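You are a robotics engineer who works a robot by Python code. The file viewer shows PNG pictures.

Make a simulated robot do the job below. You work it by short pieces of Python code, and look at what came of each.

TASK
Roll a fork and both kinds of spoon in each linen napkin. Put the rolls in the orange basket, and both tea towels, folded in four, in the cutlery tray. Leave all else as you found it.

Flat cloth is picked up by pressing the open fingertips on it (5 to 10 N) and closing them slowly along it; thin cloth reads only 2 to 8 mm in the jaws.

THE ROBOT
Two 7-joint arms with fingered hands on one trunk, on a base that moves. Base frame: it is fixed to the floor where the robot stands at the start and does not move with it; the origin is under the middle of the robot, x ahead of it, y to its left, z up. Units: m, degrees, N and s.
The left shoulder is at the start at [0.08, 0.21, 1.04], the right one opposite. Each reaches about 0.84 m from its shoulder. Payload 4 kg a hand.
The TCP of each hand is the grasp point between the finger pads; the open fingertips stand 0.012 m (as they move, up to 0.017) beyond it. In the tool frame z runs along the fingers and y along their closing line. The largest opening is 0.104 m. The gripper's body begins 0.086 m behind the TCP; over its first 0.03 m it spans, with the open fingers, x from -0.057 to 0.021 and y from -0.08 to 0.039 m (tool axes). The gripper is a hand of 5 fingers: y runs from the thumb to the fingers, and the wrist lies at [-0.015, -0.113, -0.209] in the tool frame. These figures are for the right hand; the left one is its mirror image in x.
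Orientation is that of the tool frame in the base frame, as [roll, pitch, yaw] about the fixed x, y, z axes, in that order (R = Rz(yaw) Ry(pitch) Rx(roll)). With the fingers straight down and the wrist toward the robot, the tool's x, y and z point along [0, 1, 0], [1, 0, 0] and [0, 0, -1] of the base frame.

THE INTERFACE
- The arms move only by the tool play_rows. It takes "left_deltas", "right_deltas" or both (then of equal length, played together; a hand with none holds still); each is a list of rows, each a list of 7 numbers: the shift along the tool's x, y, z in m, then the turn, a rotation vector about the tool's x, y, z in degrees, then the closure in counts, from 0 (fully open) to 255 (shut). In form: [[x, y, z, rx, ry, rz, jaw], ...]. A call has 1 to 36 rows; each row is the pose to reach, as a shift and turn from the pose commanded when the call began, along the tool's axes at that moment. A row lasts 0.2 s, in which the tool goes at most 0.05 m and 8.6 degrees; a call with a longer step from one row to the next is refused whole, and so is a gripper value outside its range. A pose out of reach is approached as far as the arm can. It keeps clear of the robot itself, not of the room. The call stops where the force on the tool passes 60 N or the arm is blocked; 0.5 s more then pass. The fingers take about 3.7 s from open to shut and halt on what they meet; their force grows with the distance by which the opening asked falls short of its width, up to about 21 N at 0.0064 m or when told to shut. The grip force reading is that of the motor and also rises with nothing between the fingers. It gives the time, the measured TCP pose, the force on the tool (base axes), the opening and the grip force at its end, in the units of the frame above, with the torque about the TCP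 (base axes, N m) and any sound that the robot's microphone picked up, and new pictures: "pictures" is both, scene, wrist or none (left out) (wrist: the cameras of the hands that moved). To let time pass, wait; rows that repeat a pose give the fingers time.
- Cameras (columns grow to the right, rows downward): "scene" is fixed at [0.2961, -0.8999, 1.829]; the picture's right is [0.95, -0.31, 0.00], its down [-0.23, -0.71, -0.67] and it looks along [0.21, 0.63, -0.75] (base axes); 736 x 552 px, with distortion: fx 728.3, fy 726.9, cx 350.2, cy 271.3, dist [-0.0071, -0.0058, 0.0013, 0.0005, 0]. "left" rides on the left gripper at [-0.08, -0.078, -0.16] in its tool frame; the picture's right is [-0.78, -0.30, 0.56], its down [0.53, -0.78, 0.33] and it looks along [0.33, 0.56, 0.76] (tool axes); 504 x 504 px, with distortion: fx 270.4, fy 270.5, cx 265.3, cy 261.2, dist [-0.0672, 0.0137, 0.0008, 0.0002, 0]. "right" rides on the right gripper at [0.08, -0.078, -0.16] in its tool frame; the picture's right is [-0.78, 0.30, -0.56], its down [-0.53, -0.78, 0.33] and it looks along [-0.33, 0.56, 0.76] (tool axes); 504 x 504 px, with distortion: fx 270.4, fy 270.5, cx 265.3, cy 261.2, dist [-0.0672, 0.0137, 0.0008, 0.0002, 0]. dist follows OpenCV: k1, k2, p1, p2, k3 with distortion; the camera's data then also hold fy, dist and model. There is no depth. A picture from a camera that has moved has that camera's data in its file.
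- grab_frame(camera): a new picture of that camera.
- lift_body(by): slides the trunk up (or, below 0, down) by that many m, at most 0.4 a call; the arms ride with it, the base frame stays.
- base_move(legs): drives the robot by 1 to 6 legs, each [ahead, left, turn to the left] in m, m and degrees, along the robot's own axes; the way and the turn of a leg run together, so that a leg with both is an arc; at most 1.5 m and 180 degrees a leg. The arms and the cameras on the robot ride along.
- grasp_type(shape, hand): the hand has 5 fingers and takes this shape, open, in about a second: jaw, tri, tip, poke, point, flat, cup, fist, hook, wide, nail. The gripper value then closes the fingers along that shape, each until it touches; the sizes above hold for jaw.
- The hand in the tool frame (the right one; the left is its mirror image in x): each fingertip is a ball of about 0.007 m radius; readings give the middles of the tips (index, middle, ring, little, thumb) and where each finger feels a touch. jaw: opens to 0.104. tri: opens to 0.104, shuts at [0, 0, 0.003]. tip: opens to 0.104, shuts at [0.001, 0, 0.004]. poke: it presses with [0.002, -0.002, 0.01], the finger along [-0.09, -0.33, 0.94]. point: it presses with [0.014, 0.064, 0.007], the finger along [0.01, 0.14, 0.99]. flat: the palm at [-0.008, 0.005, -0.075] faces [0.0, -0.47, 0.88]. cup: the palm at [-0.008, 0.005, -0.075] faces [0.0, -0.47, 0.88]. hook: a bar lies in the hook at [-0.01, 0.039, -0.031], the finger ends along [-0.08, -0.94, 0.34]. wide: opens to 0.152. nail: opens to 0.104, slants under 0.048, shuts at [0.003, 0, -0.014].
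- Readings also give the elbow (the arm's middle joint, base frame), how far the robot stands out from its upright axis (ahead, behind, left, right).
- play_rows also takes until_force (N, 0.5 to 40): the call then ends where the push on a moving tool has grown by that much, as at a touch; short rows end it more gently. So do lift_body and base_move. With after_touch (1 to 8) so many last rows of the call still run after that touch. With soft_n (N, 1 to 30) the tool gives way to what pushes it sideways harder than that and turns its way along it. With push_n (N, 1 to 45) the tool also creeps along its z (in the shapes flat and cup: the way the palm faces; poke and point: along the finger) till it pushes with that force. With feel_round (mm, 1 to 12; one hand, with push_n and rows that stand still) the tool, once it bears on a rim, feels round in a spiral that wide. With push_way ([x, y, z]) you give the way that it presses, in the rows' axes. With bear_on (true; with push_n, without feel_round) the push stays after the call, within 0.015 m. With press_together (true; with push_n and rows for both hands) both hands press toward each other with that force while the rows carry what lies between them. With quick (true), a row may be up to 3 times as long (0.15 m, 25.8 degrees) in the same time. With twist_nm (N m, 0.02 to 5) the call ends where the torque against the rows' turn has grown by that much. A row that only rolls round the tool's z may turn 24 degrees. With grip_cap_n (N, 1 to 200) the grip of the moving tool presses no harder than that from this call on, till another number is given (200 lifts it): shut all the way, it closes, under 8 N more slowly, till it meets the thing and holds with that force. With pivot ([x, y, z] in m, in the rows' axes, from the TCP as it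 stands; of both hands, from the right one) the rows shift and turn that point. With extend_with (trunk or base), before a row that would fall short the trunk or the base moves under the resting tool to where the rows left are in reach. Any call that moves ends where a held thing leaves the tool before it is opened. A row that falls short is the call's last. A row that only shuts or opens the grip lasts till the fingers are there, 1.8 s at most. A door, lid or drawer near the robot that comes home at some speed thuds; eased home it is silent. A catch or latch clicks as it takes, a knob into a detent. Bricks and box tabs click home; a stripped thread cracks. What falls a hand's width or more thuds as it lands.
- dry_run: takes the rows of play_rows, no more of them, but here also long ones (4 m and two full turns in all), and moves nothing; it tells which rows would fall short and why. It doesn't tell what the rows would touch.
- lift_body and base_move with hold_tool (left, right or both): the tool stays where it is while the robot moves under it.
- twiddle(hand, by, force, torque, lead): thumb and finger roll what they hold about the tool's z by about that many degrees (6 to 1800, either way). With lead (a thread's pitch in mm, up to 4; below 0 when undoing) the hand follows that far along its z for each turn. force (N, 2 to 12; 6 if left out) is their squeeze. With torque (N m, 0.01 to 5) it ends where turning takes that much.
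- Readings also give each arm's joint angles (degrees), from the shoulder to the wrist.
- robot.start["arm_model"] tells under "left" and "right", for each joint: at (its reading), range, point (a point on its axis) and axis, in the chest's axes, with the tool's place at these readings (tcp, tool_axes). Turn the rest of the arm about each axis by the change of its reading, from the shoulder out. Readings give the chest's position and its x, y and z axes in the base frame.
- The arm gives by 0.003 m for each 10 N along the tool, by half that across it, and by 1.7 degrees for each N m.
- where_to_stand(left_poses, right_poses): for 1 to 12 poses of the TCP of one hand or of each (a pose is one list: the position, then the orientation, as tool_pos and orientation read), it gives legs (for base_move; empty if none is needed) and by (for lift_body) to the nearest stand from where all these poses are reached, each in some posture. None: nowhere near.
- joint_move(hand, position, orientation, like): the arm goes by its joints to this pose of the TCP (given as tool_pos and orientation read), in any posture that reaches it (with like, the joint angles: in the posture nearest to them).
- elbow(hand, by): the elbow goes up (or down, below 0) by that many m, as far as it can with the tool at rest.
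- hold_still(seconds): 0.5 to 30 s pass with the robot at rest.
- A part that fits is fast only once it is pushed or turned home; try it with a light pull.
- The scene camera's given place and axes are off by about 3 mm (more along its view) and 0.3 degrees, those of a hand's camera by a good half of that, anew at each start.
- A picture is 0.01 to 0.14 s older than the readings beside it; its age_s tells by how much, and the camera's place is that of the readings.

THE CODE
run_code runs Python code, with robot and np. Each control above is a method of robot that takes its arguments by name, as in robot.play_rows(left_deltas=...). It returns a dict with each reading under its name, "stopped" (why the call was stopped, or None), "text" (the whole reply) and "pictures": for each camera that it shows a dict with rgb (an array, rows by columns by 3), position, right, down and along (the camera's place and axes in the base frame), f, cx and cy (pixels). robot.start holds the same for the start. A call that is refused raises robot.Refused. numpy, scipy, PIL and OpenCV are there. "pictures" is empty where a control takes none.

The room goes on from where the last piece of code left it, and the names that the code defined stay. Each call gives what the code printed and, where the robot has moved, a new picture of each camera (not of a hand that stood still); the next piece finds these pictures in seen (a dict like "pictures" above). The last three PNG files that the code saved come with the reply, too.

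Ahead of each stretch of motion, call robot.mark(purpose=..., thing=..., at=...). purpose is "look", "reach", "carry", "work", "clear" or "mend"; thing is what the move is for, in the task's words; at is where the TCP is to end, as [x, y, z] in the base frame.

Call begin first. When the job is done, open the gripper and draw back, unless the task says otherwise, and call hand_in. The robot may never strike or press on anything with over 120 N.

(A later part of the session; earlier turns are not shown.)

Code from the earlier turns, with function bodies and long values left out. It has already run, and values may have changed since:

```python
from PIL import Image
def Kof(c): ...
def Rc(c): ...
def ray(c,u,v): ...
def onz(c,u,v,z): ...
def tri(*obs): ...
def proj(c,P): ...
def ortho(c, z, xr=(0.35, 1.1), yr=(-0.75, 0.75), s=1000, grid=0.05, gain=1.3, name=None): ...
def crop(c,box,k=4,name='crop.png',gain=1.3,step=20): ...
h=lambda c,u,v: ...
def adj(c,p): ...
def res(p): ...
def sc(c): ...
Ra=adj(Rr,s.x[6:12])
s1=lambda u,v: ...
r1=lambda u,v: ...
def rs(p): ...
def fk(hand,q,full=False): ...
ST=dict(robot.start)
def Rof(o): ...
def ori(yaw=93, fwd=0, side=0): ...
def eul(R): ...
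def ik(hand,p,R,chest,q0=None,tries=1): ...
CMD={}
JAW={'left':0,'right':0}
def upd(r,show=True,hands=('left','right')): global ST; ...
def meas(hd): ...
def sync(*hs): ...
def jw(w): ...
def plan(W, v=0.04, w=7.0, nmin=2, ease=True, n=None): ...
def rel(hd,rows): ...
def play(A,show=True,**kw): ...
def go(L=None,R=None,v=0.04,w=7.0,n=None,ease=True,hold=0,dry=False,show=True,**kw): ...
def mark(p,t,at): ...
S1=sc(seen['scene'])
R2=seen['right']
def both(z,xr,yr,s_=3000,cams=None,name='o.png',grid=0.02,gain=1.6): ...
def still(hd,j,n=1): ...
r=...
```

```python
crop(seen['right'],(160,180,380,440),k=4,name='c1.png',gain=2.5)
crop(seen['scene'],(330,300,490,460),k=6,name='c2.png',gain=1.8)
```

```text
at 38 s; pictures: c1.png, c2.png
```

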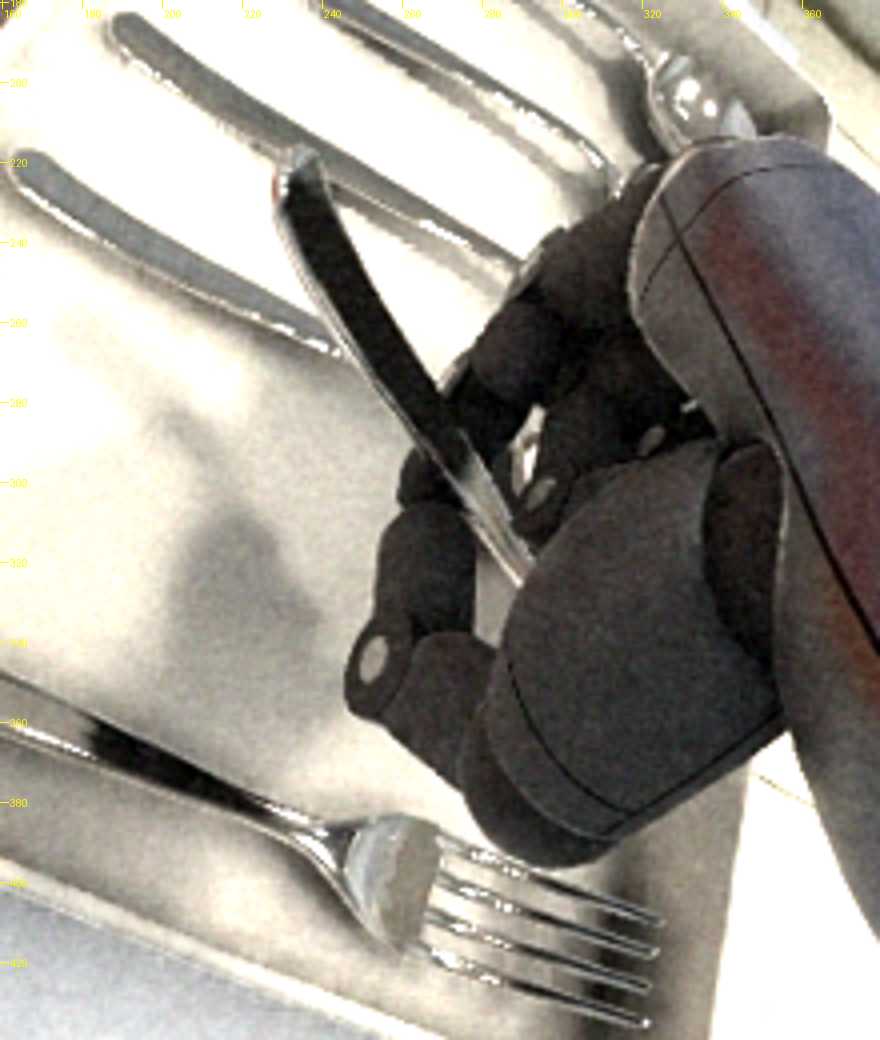

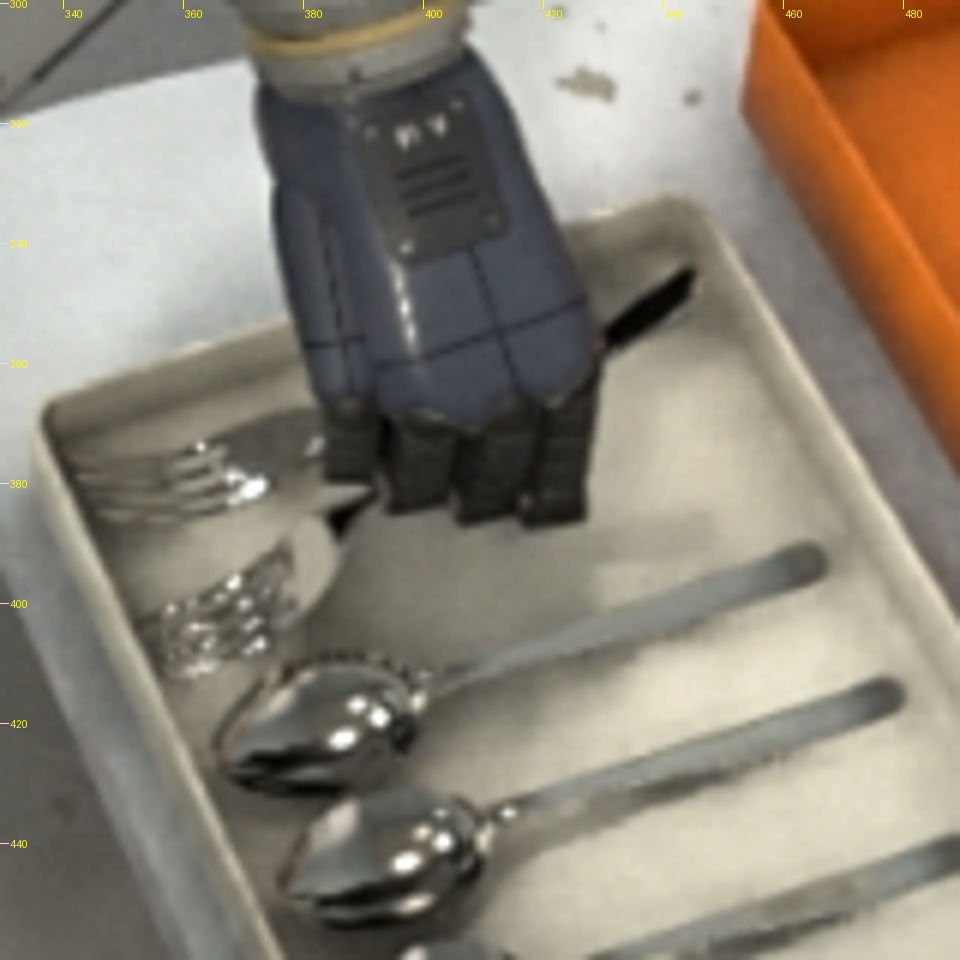

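```python
mark('mend','fork',[0.59,-0.284,0.78])
r=go(R=[((0.599,-0.286,0.7495),None,None)],v=0.015,show=False)
r=play(still('right',jw(0.014),2),show=False);print(r['stopped'])
r=go(R=[((0.597,-0.286,0.802),None,None)],v=0.02,show=False);print(r['stopped'])
r=upd(robot.grasp_type(shape='tri',hand='right'),hands=('right',));JAW['right']=0;print(r['right_fingertips'])
r=play(still('right',jw(0.024),1),show=False);print(r['right_fingertips'],r['right_grip_width'])
both(0.763,(0.49,0.71),(-0.40,-0.2),cams=[robot.grab_frame(camera='right')['pictures']['right'],sc(robot.grab_frame(camera='scene')['pictures']['scene'])])
```

```text
None
None
t 43.1 stopped: None
  right [0.5974, -0.286, 0.8006] [-180.0, 0.1, 3.6] F [0.5, -0.5, -1.9] w 0.0959 gf 0.0 q [47.0, 65.4, -88.0, 80.0, 32.5, -105.2, 115.7] el [0.332, -0.353, 1.015]
[[0.0074, 0.0563, 0.0035], [-0.0088, 0.0525, 0.0038], [-0.0244, -0.007, -0.0552], [-0.0366, -0.0079, -0.0623], [0.0005, -0.058, 0.0023]]
[[0.0079, 0.0198, 0.0038], [-0.0091, 0.0185, 0.0036], [-0.0242, -0.0074, -0.0548], [-0.0361, -0.0081, -0.0622], [0.0002, -0.0196, 0.0029]] 0.0238
at 45 s; pictures: scene, right, o.png
```

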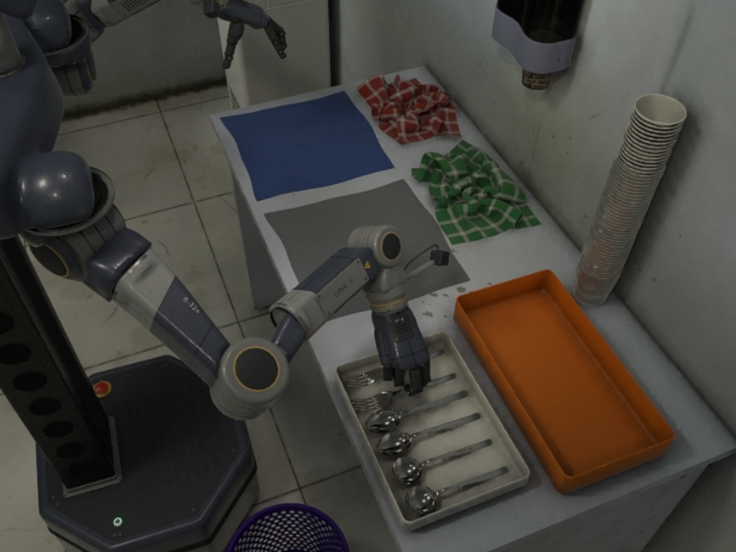

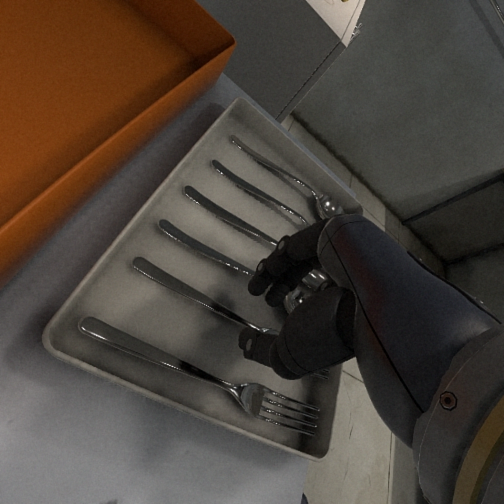

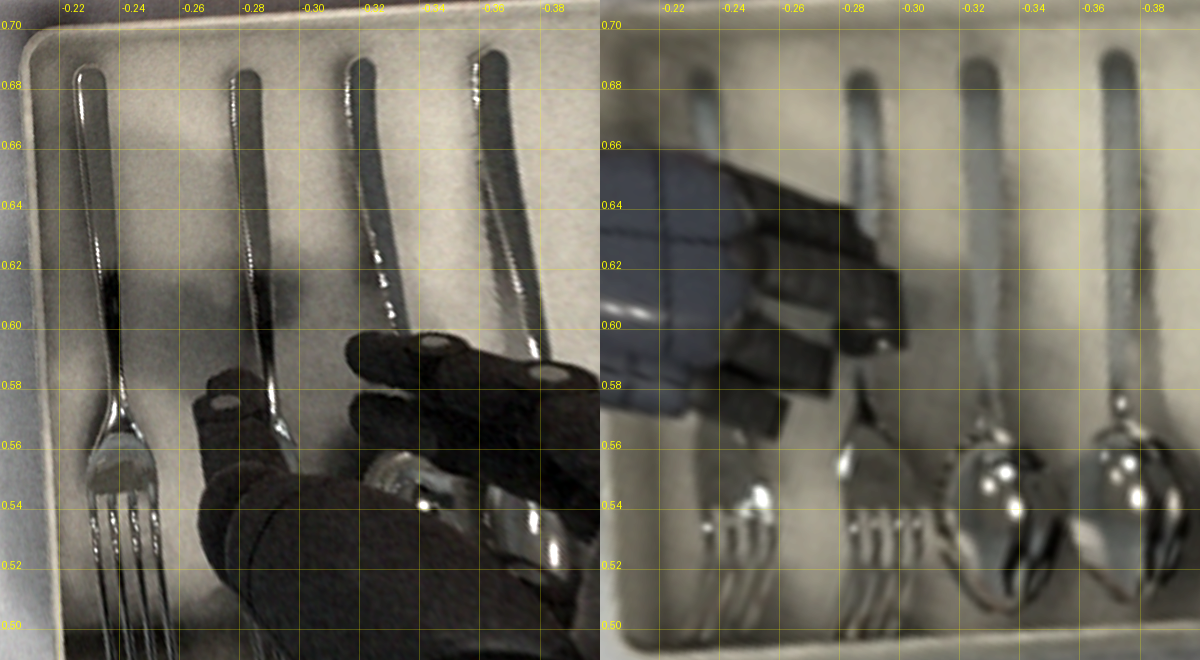

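```python
mark('mend','fork',[0.588,-0.289,0.766])
r=go(R=[((0.588,-0.289,0.785),ori(2.5),jw(0.02)),((0.588,-0.289,0.768),ori(2.5),jw(0.02))],v=0.012,show=False)
r=play(still('right',JAW['right'],5),push_n=3);print(r['right_fingertips'])
r=play(still('right',255,3),push_n=3,grip_cap_n=4);print(r['right_fingertips'])
if not r['stopped']:
    p=CMD['right'][0]
    r=go(R=[(p+[0,0,0.03],None,255)],v=0.008);print(r['right_fingertips'])
crop(robot.grab_frame(camera='right')['pictures']['right'] ,(160,220,380,440),k=4,name='c1.png',gain=2.5)
```

```text
t 47.9 stopped: None
  right [0.588, -0.2887, 0.7663] [179.9, 0.1, 2.4] F [-0.1, -0.3, 3.5] w 0.02 gf 0.1 q [48.0, 62.1, -91.0, 78.5, 30.5, -102.2, 118.2] el [0.323, -0.351, 1.0]
  > left_mean force: [-0.01, 0.96, 0.95]
  > right_mean force: [-0.5, 0.21, 2.2]
  > right_touch: [-, -, -, -, [0.0038, -0.0196, 0.0118]]
  > right joints allow a turn about the tool's z of: [80.0, -100.0]
[[0.0078, 0.017, 0.0031], [-0.0088, 0.0168, 0.0039], [-0.0242, -0.0074, -0.0548], [-0.0361, -0.0081, -0.0622], [-0.0008, -0.0163, 0.0029]]
t 49.5 stopped: None
  right [0.5876, -0.2886, 0.7665] [180.0, 0.1, 2.4] F [-0.4, 0.3, 2.2] w 0.0024 gf 3.9 q [48.1, 62.1, -91.0, 78.6, 30.5, -102.3, 118.2] el [0.323, -0.351, 1.0]
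  > left_mean force: [-0.05, 0.96, 0.92]
  > right_mean force: [-0.18, 0.52, 2.37]
  > right_touch: [[0.0087, 0.0053, 0.005], [-0.0091, 0.0043, 0.0032], -, -, [0.0014, -0.005, 0.0044]]
  > right joints allow a turn about the tool's z of: [80.0, -100.0]
[[0.0086, 0.0098, 0.004], [-0.0082, 0.0084, 0.0033], [-0.025, -0.0068, -0.0602], [-0.0371, -0.0084, -0.0669], [-0.0004, -0.0086, 0.0026]]
t 51.0 stopped: None
  right [0.5877, -0.2891, 0.7966] [179.9, 0.1, 2.4] F [-0.5, 0.7, -1.3] w 0.0026 gf 4.0 q [48.4, 64.4, -88.4, 81.5, 31.8, -106.2, 116.7] el [0.325, -0.356, 1.01]
  > right_touch: [[0.0097, 0.0036, 0.0043], [-0.0101, 0.0041, 0.0033], -, -, [-0.0001, -0.0032, 0.0032]]
  > right joints allow a turn about the tool's z of: [80.0, -100.0]
[[0.0091, 0.0096, 0.0045], [-0.0082, 0.0084, 0.0033], [-0.025, -0.0062, -0.0619], [-0.0372, -0.0068, -0.0674], [-0.0004, -0.0086, 0.0026]]
at 51 s; pictures: scene, right, c1.png
```

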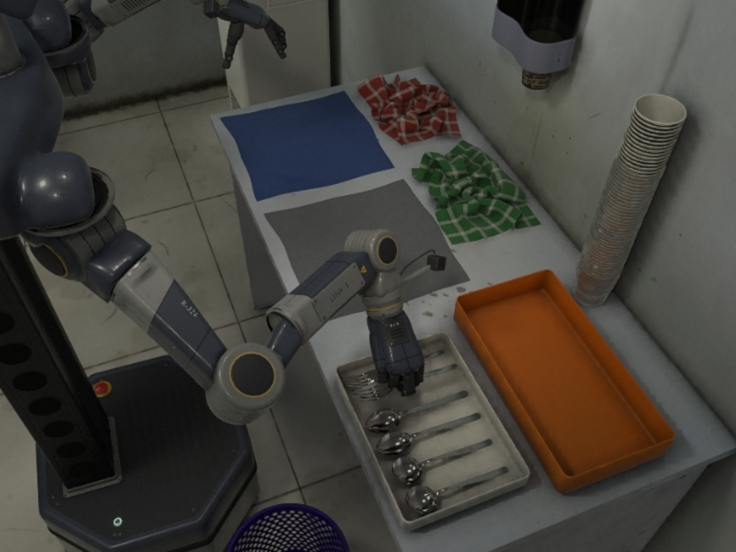

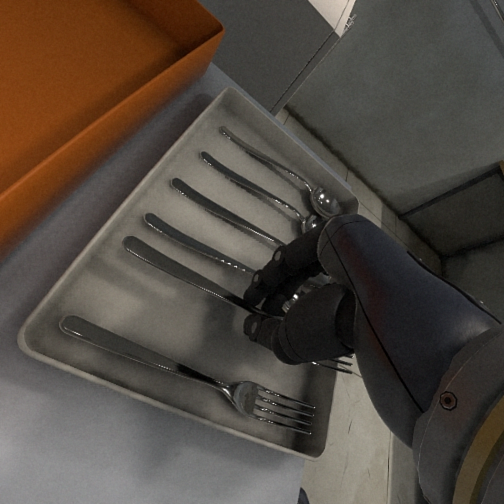

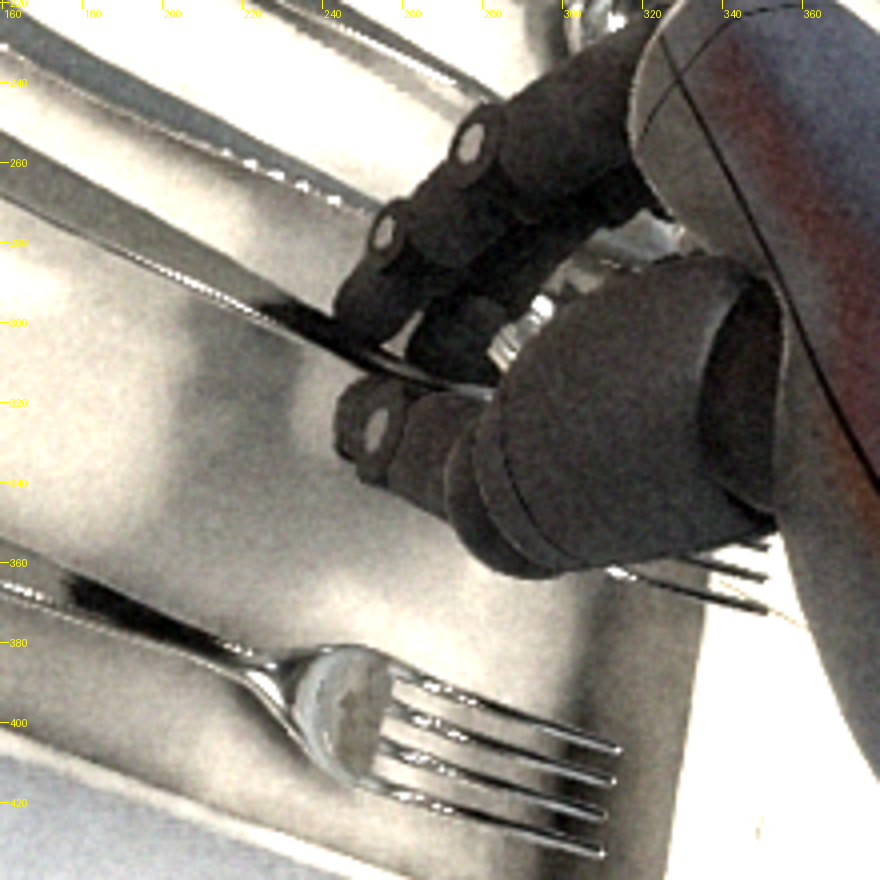

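```python
mark('carry','fork',[0.568,0.066,0.766])
r=go(R=[((0.588,-0.275,0.825),ori(6),None),((0.575,-0.08,0.83),ori(65),None),((0.568,0.055,0.80),ori(92),None),((0.568,0.066,0.772),ori(93),None)],v=0.03,w=6)
r=go(R=[((0.568,0.066,0.762),None,None)],v=0.002,ease=False,until_force=5)
```

```text
t 55.2 stopped: None
  right [0.568, 0.0662, 0.7719] [-180.0, -0.2, 93.2] F [0.2, -0.4, 0.4] w 0.0035 gf 3.9 q [20.0, 65.1, -101.2, 93.9, 26.8, -74.2, 83.5] el [0.411, -0.2521, 1.017]
  > right_touch: [[0.0092, 0.0043, 0.0036], [-0.0107, 0.0047, 0.0034], -, -, [0.0012, -0.0035, 0.0032]]
  > right joints allow a turn about the tool's z of: [130.0, -50.0]
t 56.7 stopped: None
  right [0.5683, 0.0666, 0.7624] [179.9, -0.2, 93.2] F [0.1, 0.0, 1.5] w 0.004 gf 3.9 q [19.8, 64.8, -102.5, 92.8, 26.1, -72.8, 84.5] el [0.411, -0.251, 1.016]
  > right_touch: [[0.0087, 0.0038, 0.0043], [-0.011, 0.004, 0.0018], -, -, [0.0003, -0.0034, 0.0031]]
  > right joints allow a turn about the tool's z of: [130.0, -50.0]
at 57 s; pictures: scene, right
```

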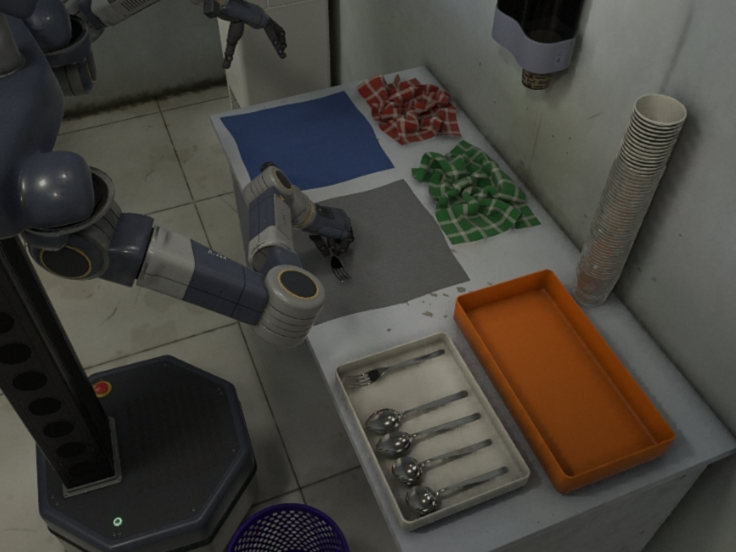

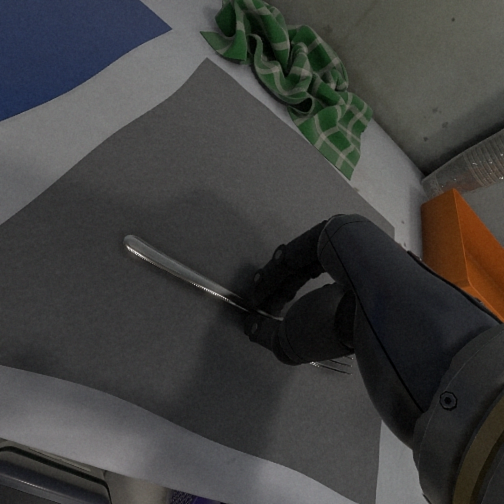

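```python
def release(hd,w_,n=1):
    return play(still(hd,jw(w_),n),show=False)
mark('clear','fork',[0.568,0.06,0.80])
release('right',0.016)
mark('reach','oval spoon',[0.583,-0.331,0.769])
r=go(R=[((0.568,0.062,0.80),ori(92),jw(0.02)),((0.575,-0.12,0.84),ori(50),jw(0.022)),((0.583,-0.325,0.81),ori(5),None),((0.583,-0.331,0.769),ori(4),None)],v=0.045,w=7.5,hold=1)
r=play(still('right',255,3),grip_cap_n=4);print(r['right_fingertips'])
if not r['stopped']:
    mark('carry','oval spoon',[0.568,0.055,0.775])
    p=CMD['right'][0]
    r=go(R=[(p+[0,0,0.03],None,255)],v=0.01);print(r['right_fingertips'])
```

```text
t 61.8 stopped: None
  right [0.5831, -0.3318, 0.7683] [-179.7, 0.0, 3.9] F [-0.5, 0.1, -0.5] w 0.0227 gf 0.1 q [54.8, 62.9, -91.7, 79.3, 29.7, -98.0, 112.2] el [0.299, -0.37, 1.004]
  > right joints allow a turn about the tool's z of: [100.0, -90.0]
t 63.9 stopped: None
  right [0.5831, -0.3314, 0.7685] [-179.7, 0.0, 3.9] F [-0.3, 0.1, -0.3] w 0.0 gf 4.0 q [54.8, 62.9, -91.7, 79.4, 29.7, -98.0, 112.2] el [0.299, -0.37, 1.004]
  > left_mean force: [-0.08, 0.62, 0.86]
  > right_mean force: [-0.35, 0.1, -0.48]
  > right joints allow a turn about the tool's z of: [100.0, -90.0]
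[[0.0078, 0.0028, 0.0024], [-0.0094, 0.0021, 0.0027], [-0.0258, -0.0062, -0.0619], [-0.0367, -0.0071, -0.0682], [-0.0006, -0.0069, 0.0015]]
t 65.6 stopped: None
  right [0.5832, -0.3316, 0.7988] [-179.7, 0.0, 3.9] F [-0.5, -0.7, -1.6] w 0.0 gf 2.9 q [55.0, 65.8, -89.7, 82.1, 32.0, -101.4, 111.2] el [0.301, -0.376, 1.017]
  > right joints allow a turn about the tool's z of: [90.0, -90.0]
[[0.0091, 0.0027, 0.0034], [-0.0094, 0.0021, 0.0027], [-0.0254, -0.0052, -0.061], [-0.0367, -0.0073, -0.0668], [-0.0006, -0.0069, 0.0015]]
at 66 s; pictures: scene, right
```

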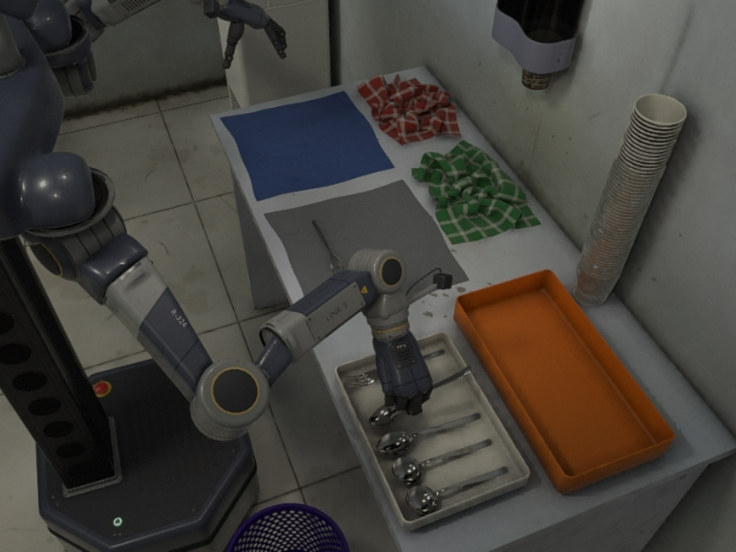

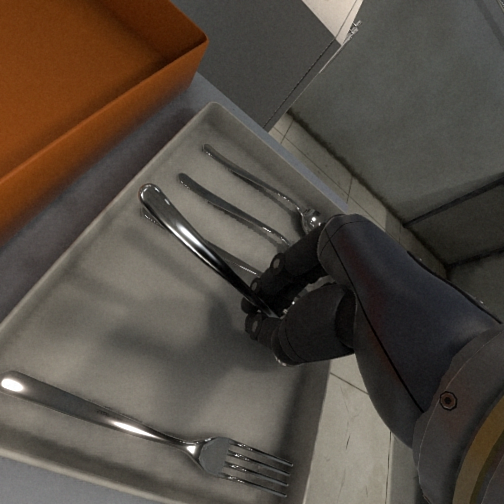

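```python
crop(seen['right'],(120,160,380,420),k=4,name='c1.png',gain=2.2)
crop(seen['scene'],(330,320,490,480),k=6,name='c2.png',gain=1.8)
# profile of the handles: centre lines in two views, at two assumed heights
def strip(c,z,xr,yr,s_=4000):
    return ortho(c,z,xr,yr,s_,0.01,1.7)
ims=[strip(c,0.77,(0.54,0.70),(-0.51,-0.35),4000) for c in (R2,S1,Ra)]
I=Image.new('RGB',(640*3,640));[I.paste(m,(640*i,0)) for i,m in enumerate(ims)];I.save('o.png')
print(R2['position'],S1['position'],Ra['position'])
```

```text
[ 0.6766 -0.1975  0.9616] [ 0.29737143 -0.90087653  1.82863943] [ 0.36075954 -0.19178721  1.13462141]
at 66 s; pictures: c1.png, c2.png, o.png
```

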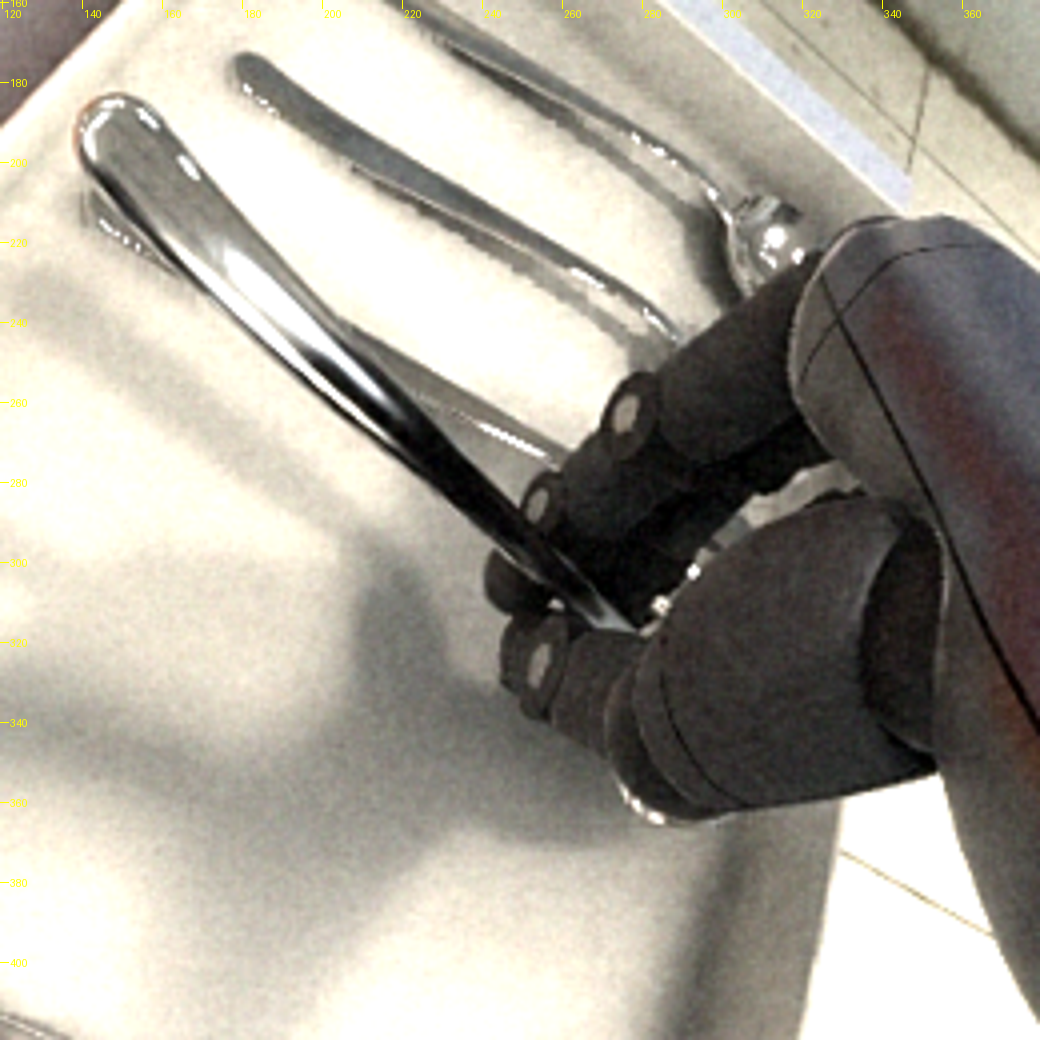

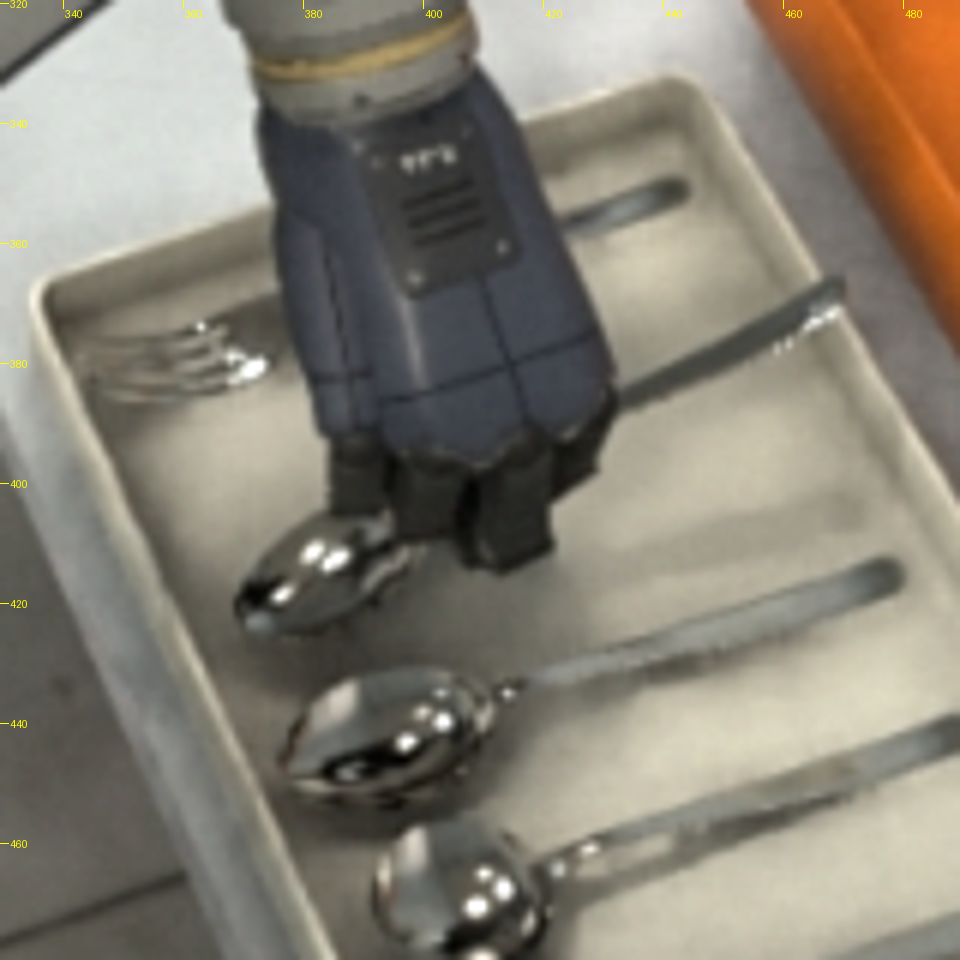

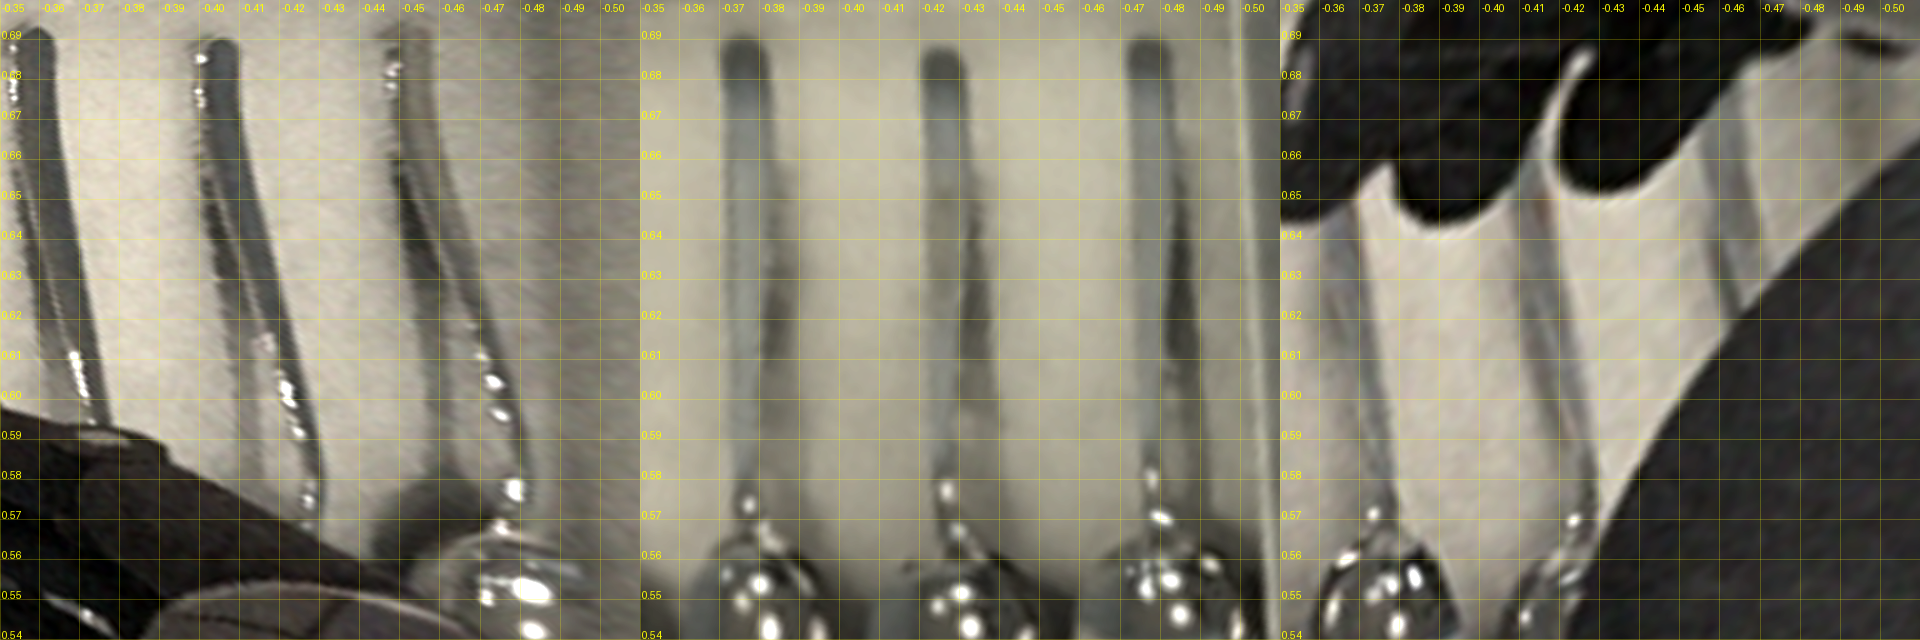

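```python
mark('mend','oval spoon',[0.582,-0.331,0.772])
r=go(R=[((0.583,-0.3315,0.7665),None,None)],v=0.012,show=False)
release('right',0.02,2)
r=go(R=[((0.582,-0.3315,0.772),ori(4),None)],n=2,hold=1)
crop(robot.grab_frame(camera='right')['pictures']['right'] ,(140,200,360,420),k=4,name='c1.png',gain=2.5)
both(0.769,(0.49,0.71),(-0.42,-0.24),cams=[robot.grab_frame(camera='right')['pictures']['right'],sc(robot.grab_frame(camera='scene')['pictures']['scene'])])
```

```text
t 70.0 stopped: None
  right [0.5823, -0.3319, 0.7711] [-179.7, 0.0, 3.9] F [-0.4, 0.4, -0.4] w 0.018 gf 0.3 q [55.0, 62.7, -91.2, 79.7, 29.3, -98.4, 111.8] el [0.297, -0.371, 1.003]
  > right joints allow a turn about the tool's z of: [100.0, -90.0]
at 70 s; pictures: scene, right, c1.png, o.png
```

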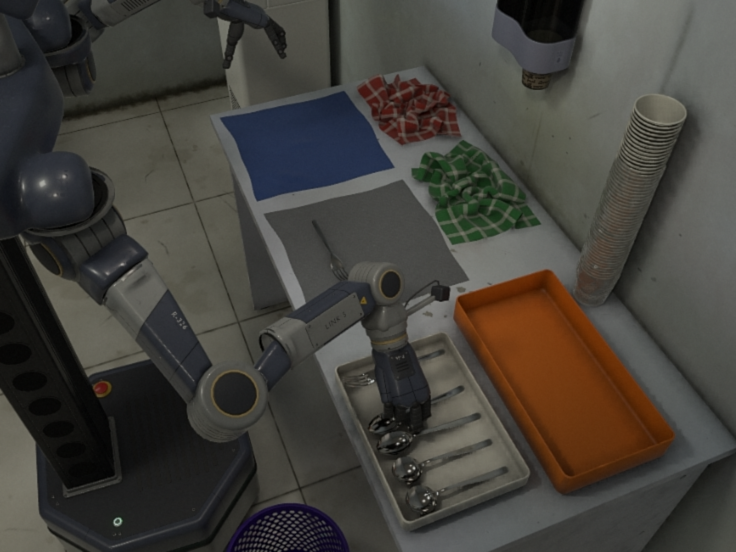

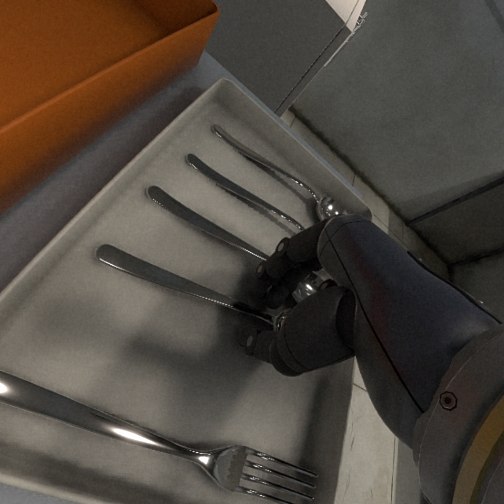

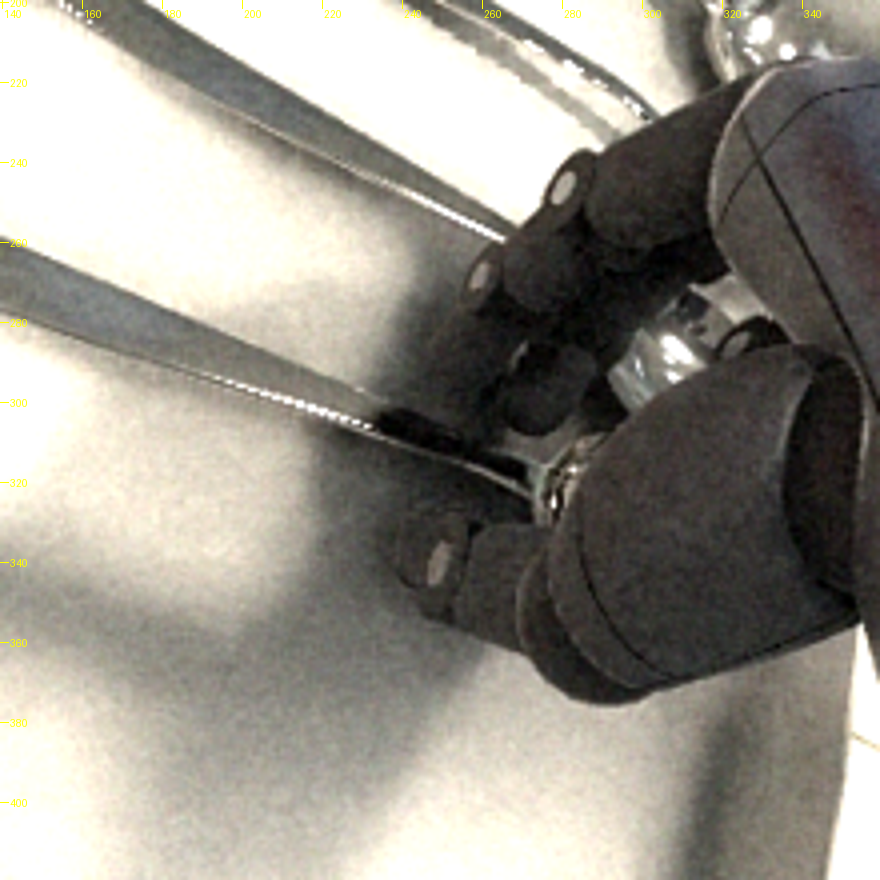

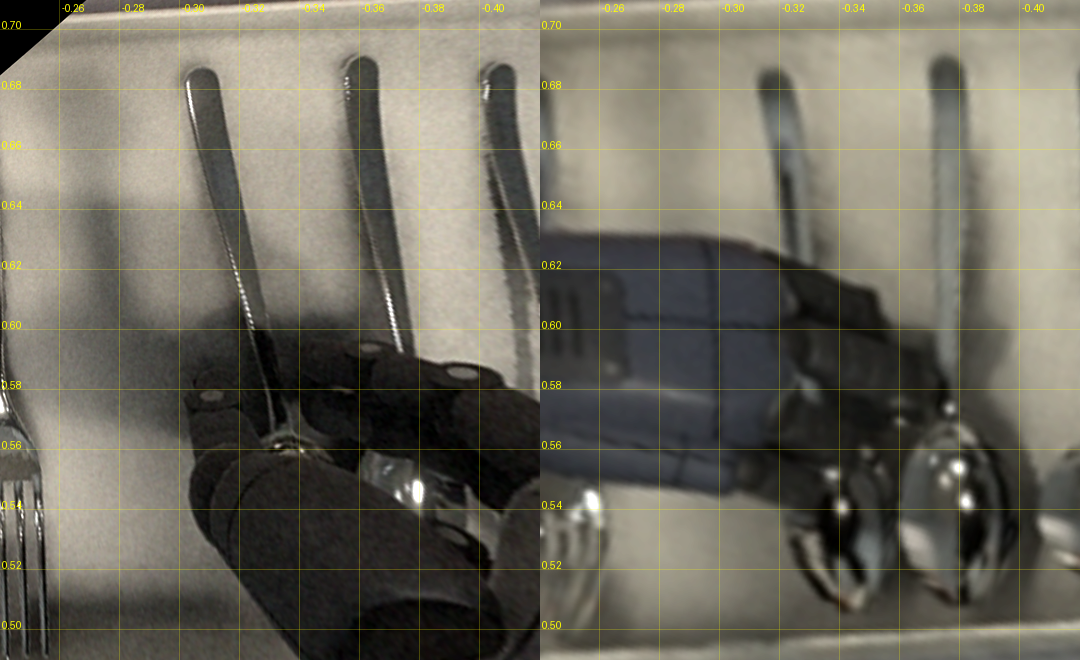

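```python
def pinch_lift(thing,to,cap=4,dz=0.03):
    r=play(still('right',255,2),grip_cap_n=cap);print(r['right_fingertips'])
    t=[l for l in r['text'].split('\n') if l.startswith('right_touch')]
    if r['stopped'] or not t or t[0].count('[')<4: print('NOT HELD');return False
    mark('carry',thing,to)
    r=go(R=[(CMD['right'][0]+[0,0,dz],None,255)],v=0.01)
    t=[l for l in r['text'].split('\n') if l.startswith('right_touch')]
    return bool(t) and t[0].count('[')>=4 and not r['stopped']
r=go(R=[((0.5805,-0.3315,0.7725),ori(9),None)],n=2,show=False)
ok=pinch_lift('oval spoon',[0.568,0.055,0.775]);print(ok)
```

```text
t 72.3 stopped: None
  right [0.5807, -0.3317, 0.7713] [-179.9, -0.1, 9.2] F [0.1, -0.9, -0.4] w 0.0 gf 4.2 q [57.4, 63.5, -93.8, 82.6, 29.1, -95.4, 109.0] el [0.289, -0.378, 1.008]
  > left_mean force: [-0.09, 0.62, 0.84]
  > right_mean force: [0.11, -0.85, -0.44]
  > right joints allow a turn about the tool's z of: [100.0, -80.0]
[[0.0077, 0.0054, 0.0045], [-0.0086, 0.0053, 0.0043], [-0.0237, -0.0068, -0.0611], [-0.0357, -0.0081, -0.0666], [0.0001, -0.0041, 0.0023]]
NOT HELD
False
at 72 s; pictures: scene, right
```

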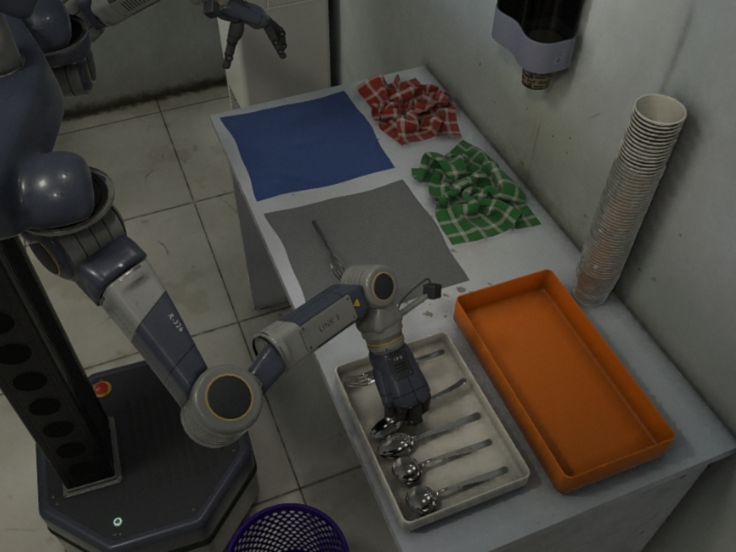

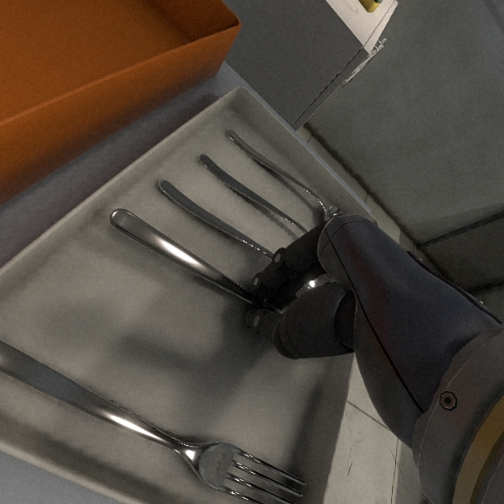

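```python
crop(seen['right'],(100,190,340,380),k=5,name='c1.png',gain=2.8)
crop(seen['scene'],(350,350,490,470),k=7,name='c2.png',gain=1.8)
print(ST['text'])
```

```text
t: 72.3
left_tool_pos: [0.5202, 0.4197, 1.0004]
left_orientation: [179.9, -0.2, 92.8]
left_contact_force: [-0.1, 0.6, 0.8]
left_mean force: [-0.09, 0.62, 0.84]
left_moment: [-0.01, 0.15, -0.02]
left_grip_width: 0.1036
left_grip_force: 0.1
left_shape: jaw
left_fingertips: [[-0.0059, 0.0581, 0.0025], [0.011, 0.0583, 0.0046], [0.0288, 0.06, -0.0002], [0.0429, 0.0574, -0.0187], [0.0001, -0.059, 0.0019]]
left_joint angles: [81.7, 76.4, -63.3, 113.8, 69.2, -86.8, 26.4]
left_elbow: [0.183, 0.568, 1.061]
right_tool_pos: [0.5807, -0.3317, 0.7713]
right_orientation: [-179.9, -0.1, 9.2]
right_contact_force: [0.1, -0.9, -0.4]
right_mean force: [0.11, -0.85, -0.44]
right_moment: [0.09, -0.13, -0.19]
right_grip_width: 0.0
right_grip_force: 4.2
right_shape: tri
right_fingertips: [[0.0077, 0.0054, 0.0045], [-0.0086, 0.0053, 0.0043], [-0.0237, -0.0068, -0.0611], [-0.0357, -0.0081, -0.0666], [0.0001, -0.0041, 0.0023]]
right_joint angles: [57.4, 63.5, -93.8, 82.6, 29.1, -95.4, 109.0]
right_elbow: [0.289, -0.378, 1.008]
right joints allow a turn about the tool's z of: [100.0, -80.0]
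trunk travel left (down, up): [-0.515, 0.325]
robot x, y, heading: [0.0812, 0.0703, -0.1]
stands out: [0.53, 0.27, 0.57, 0.52]
chest position: [0.0824, 0.0692, 1.1404]
chest axes: [[1.0, 0.002, -0.0022], [-0.002, 1.0, -0.0001], [0.0022, 0.0001, 1.0]]
at 72 s; pictures: c1.png, c2.png
```

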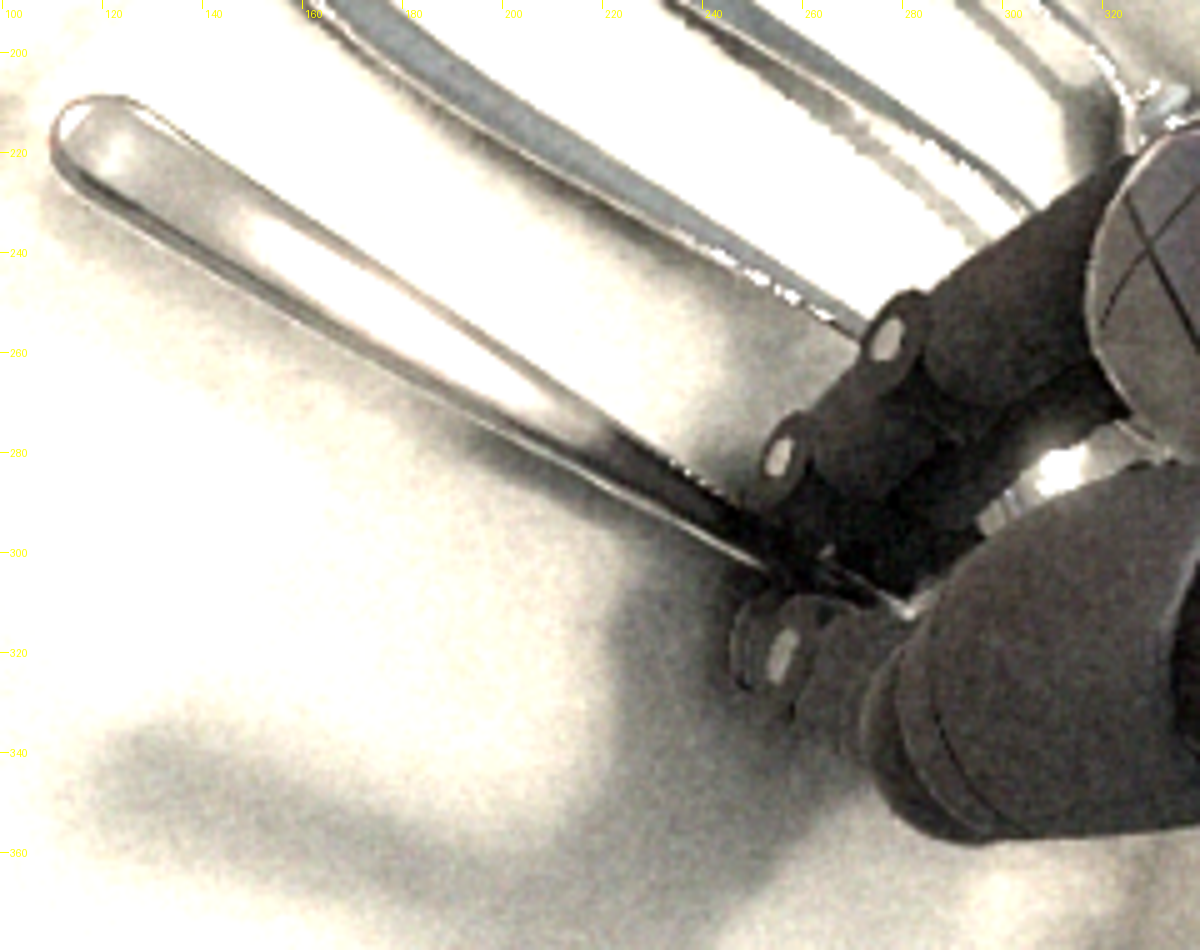

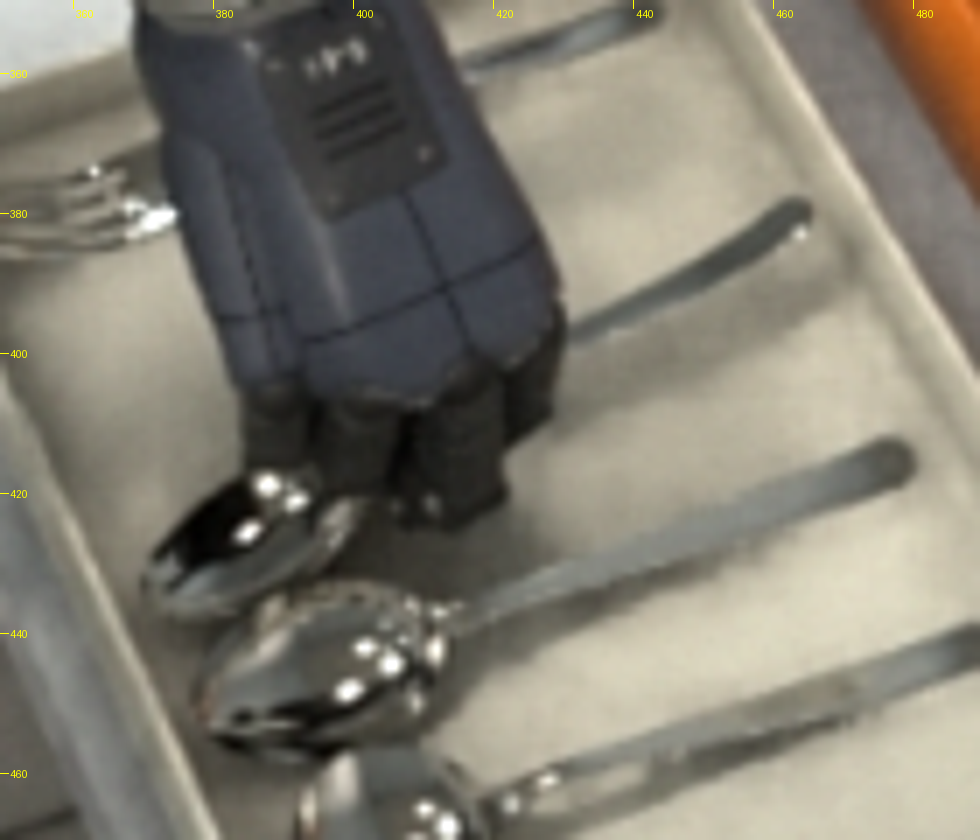

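```python
mark('mend','oval spoon',[0.607,-0.327,0.767])
release('right',0.024,2)
both(0.765,(0.49,0.71),(-0.42,-0.24),cams=[robot.grab_frame(camera='right')['pictures']['right'],sc(robot.grab_frame(camera='scene')['pictures']['scene'])])
```

```text
at 73 s; pictures: scene, right, o.png
```

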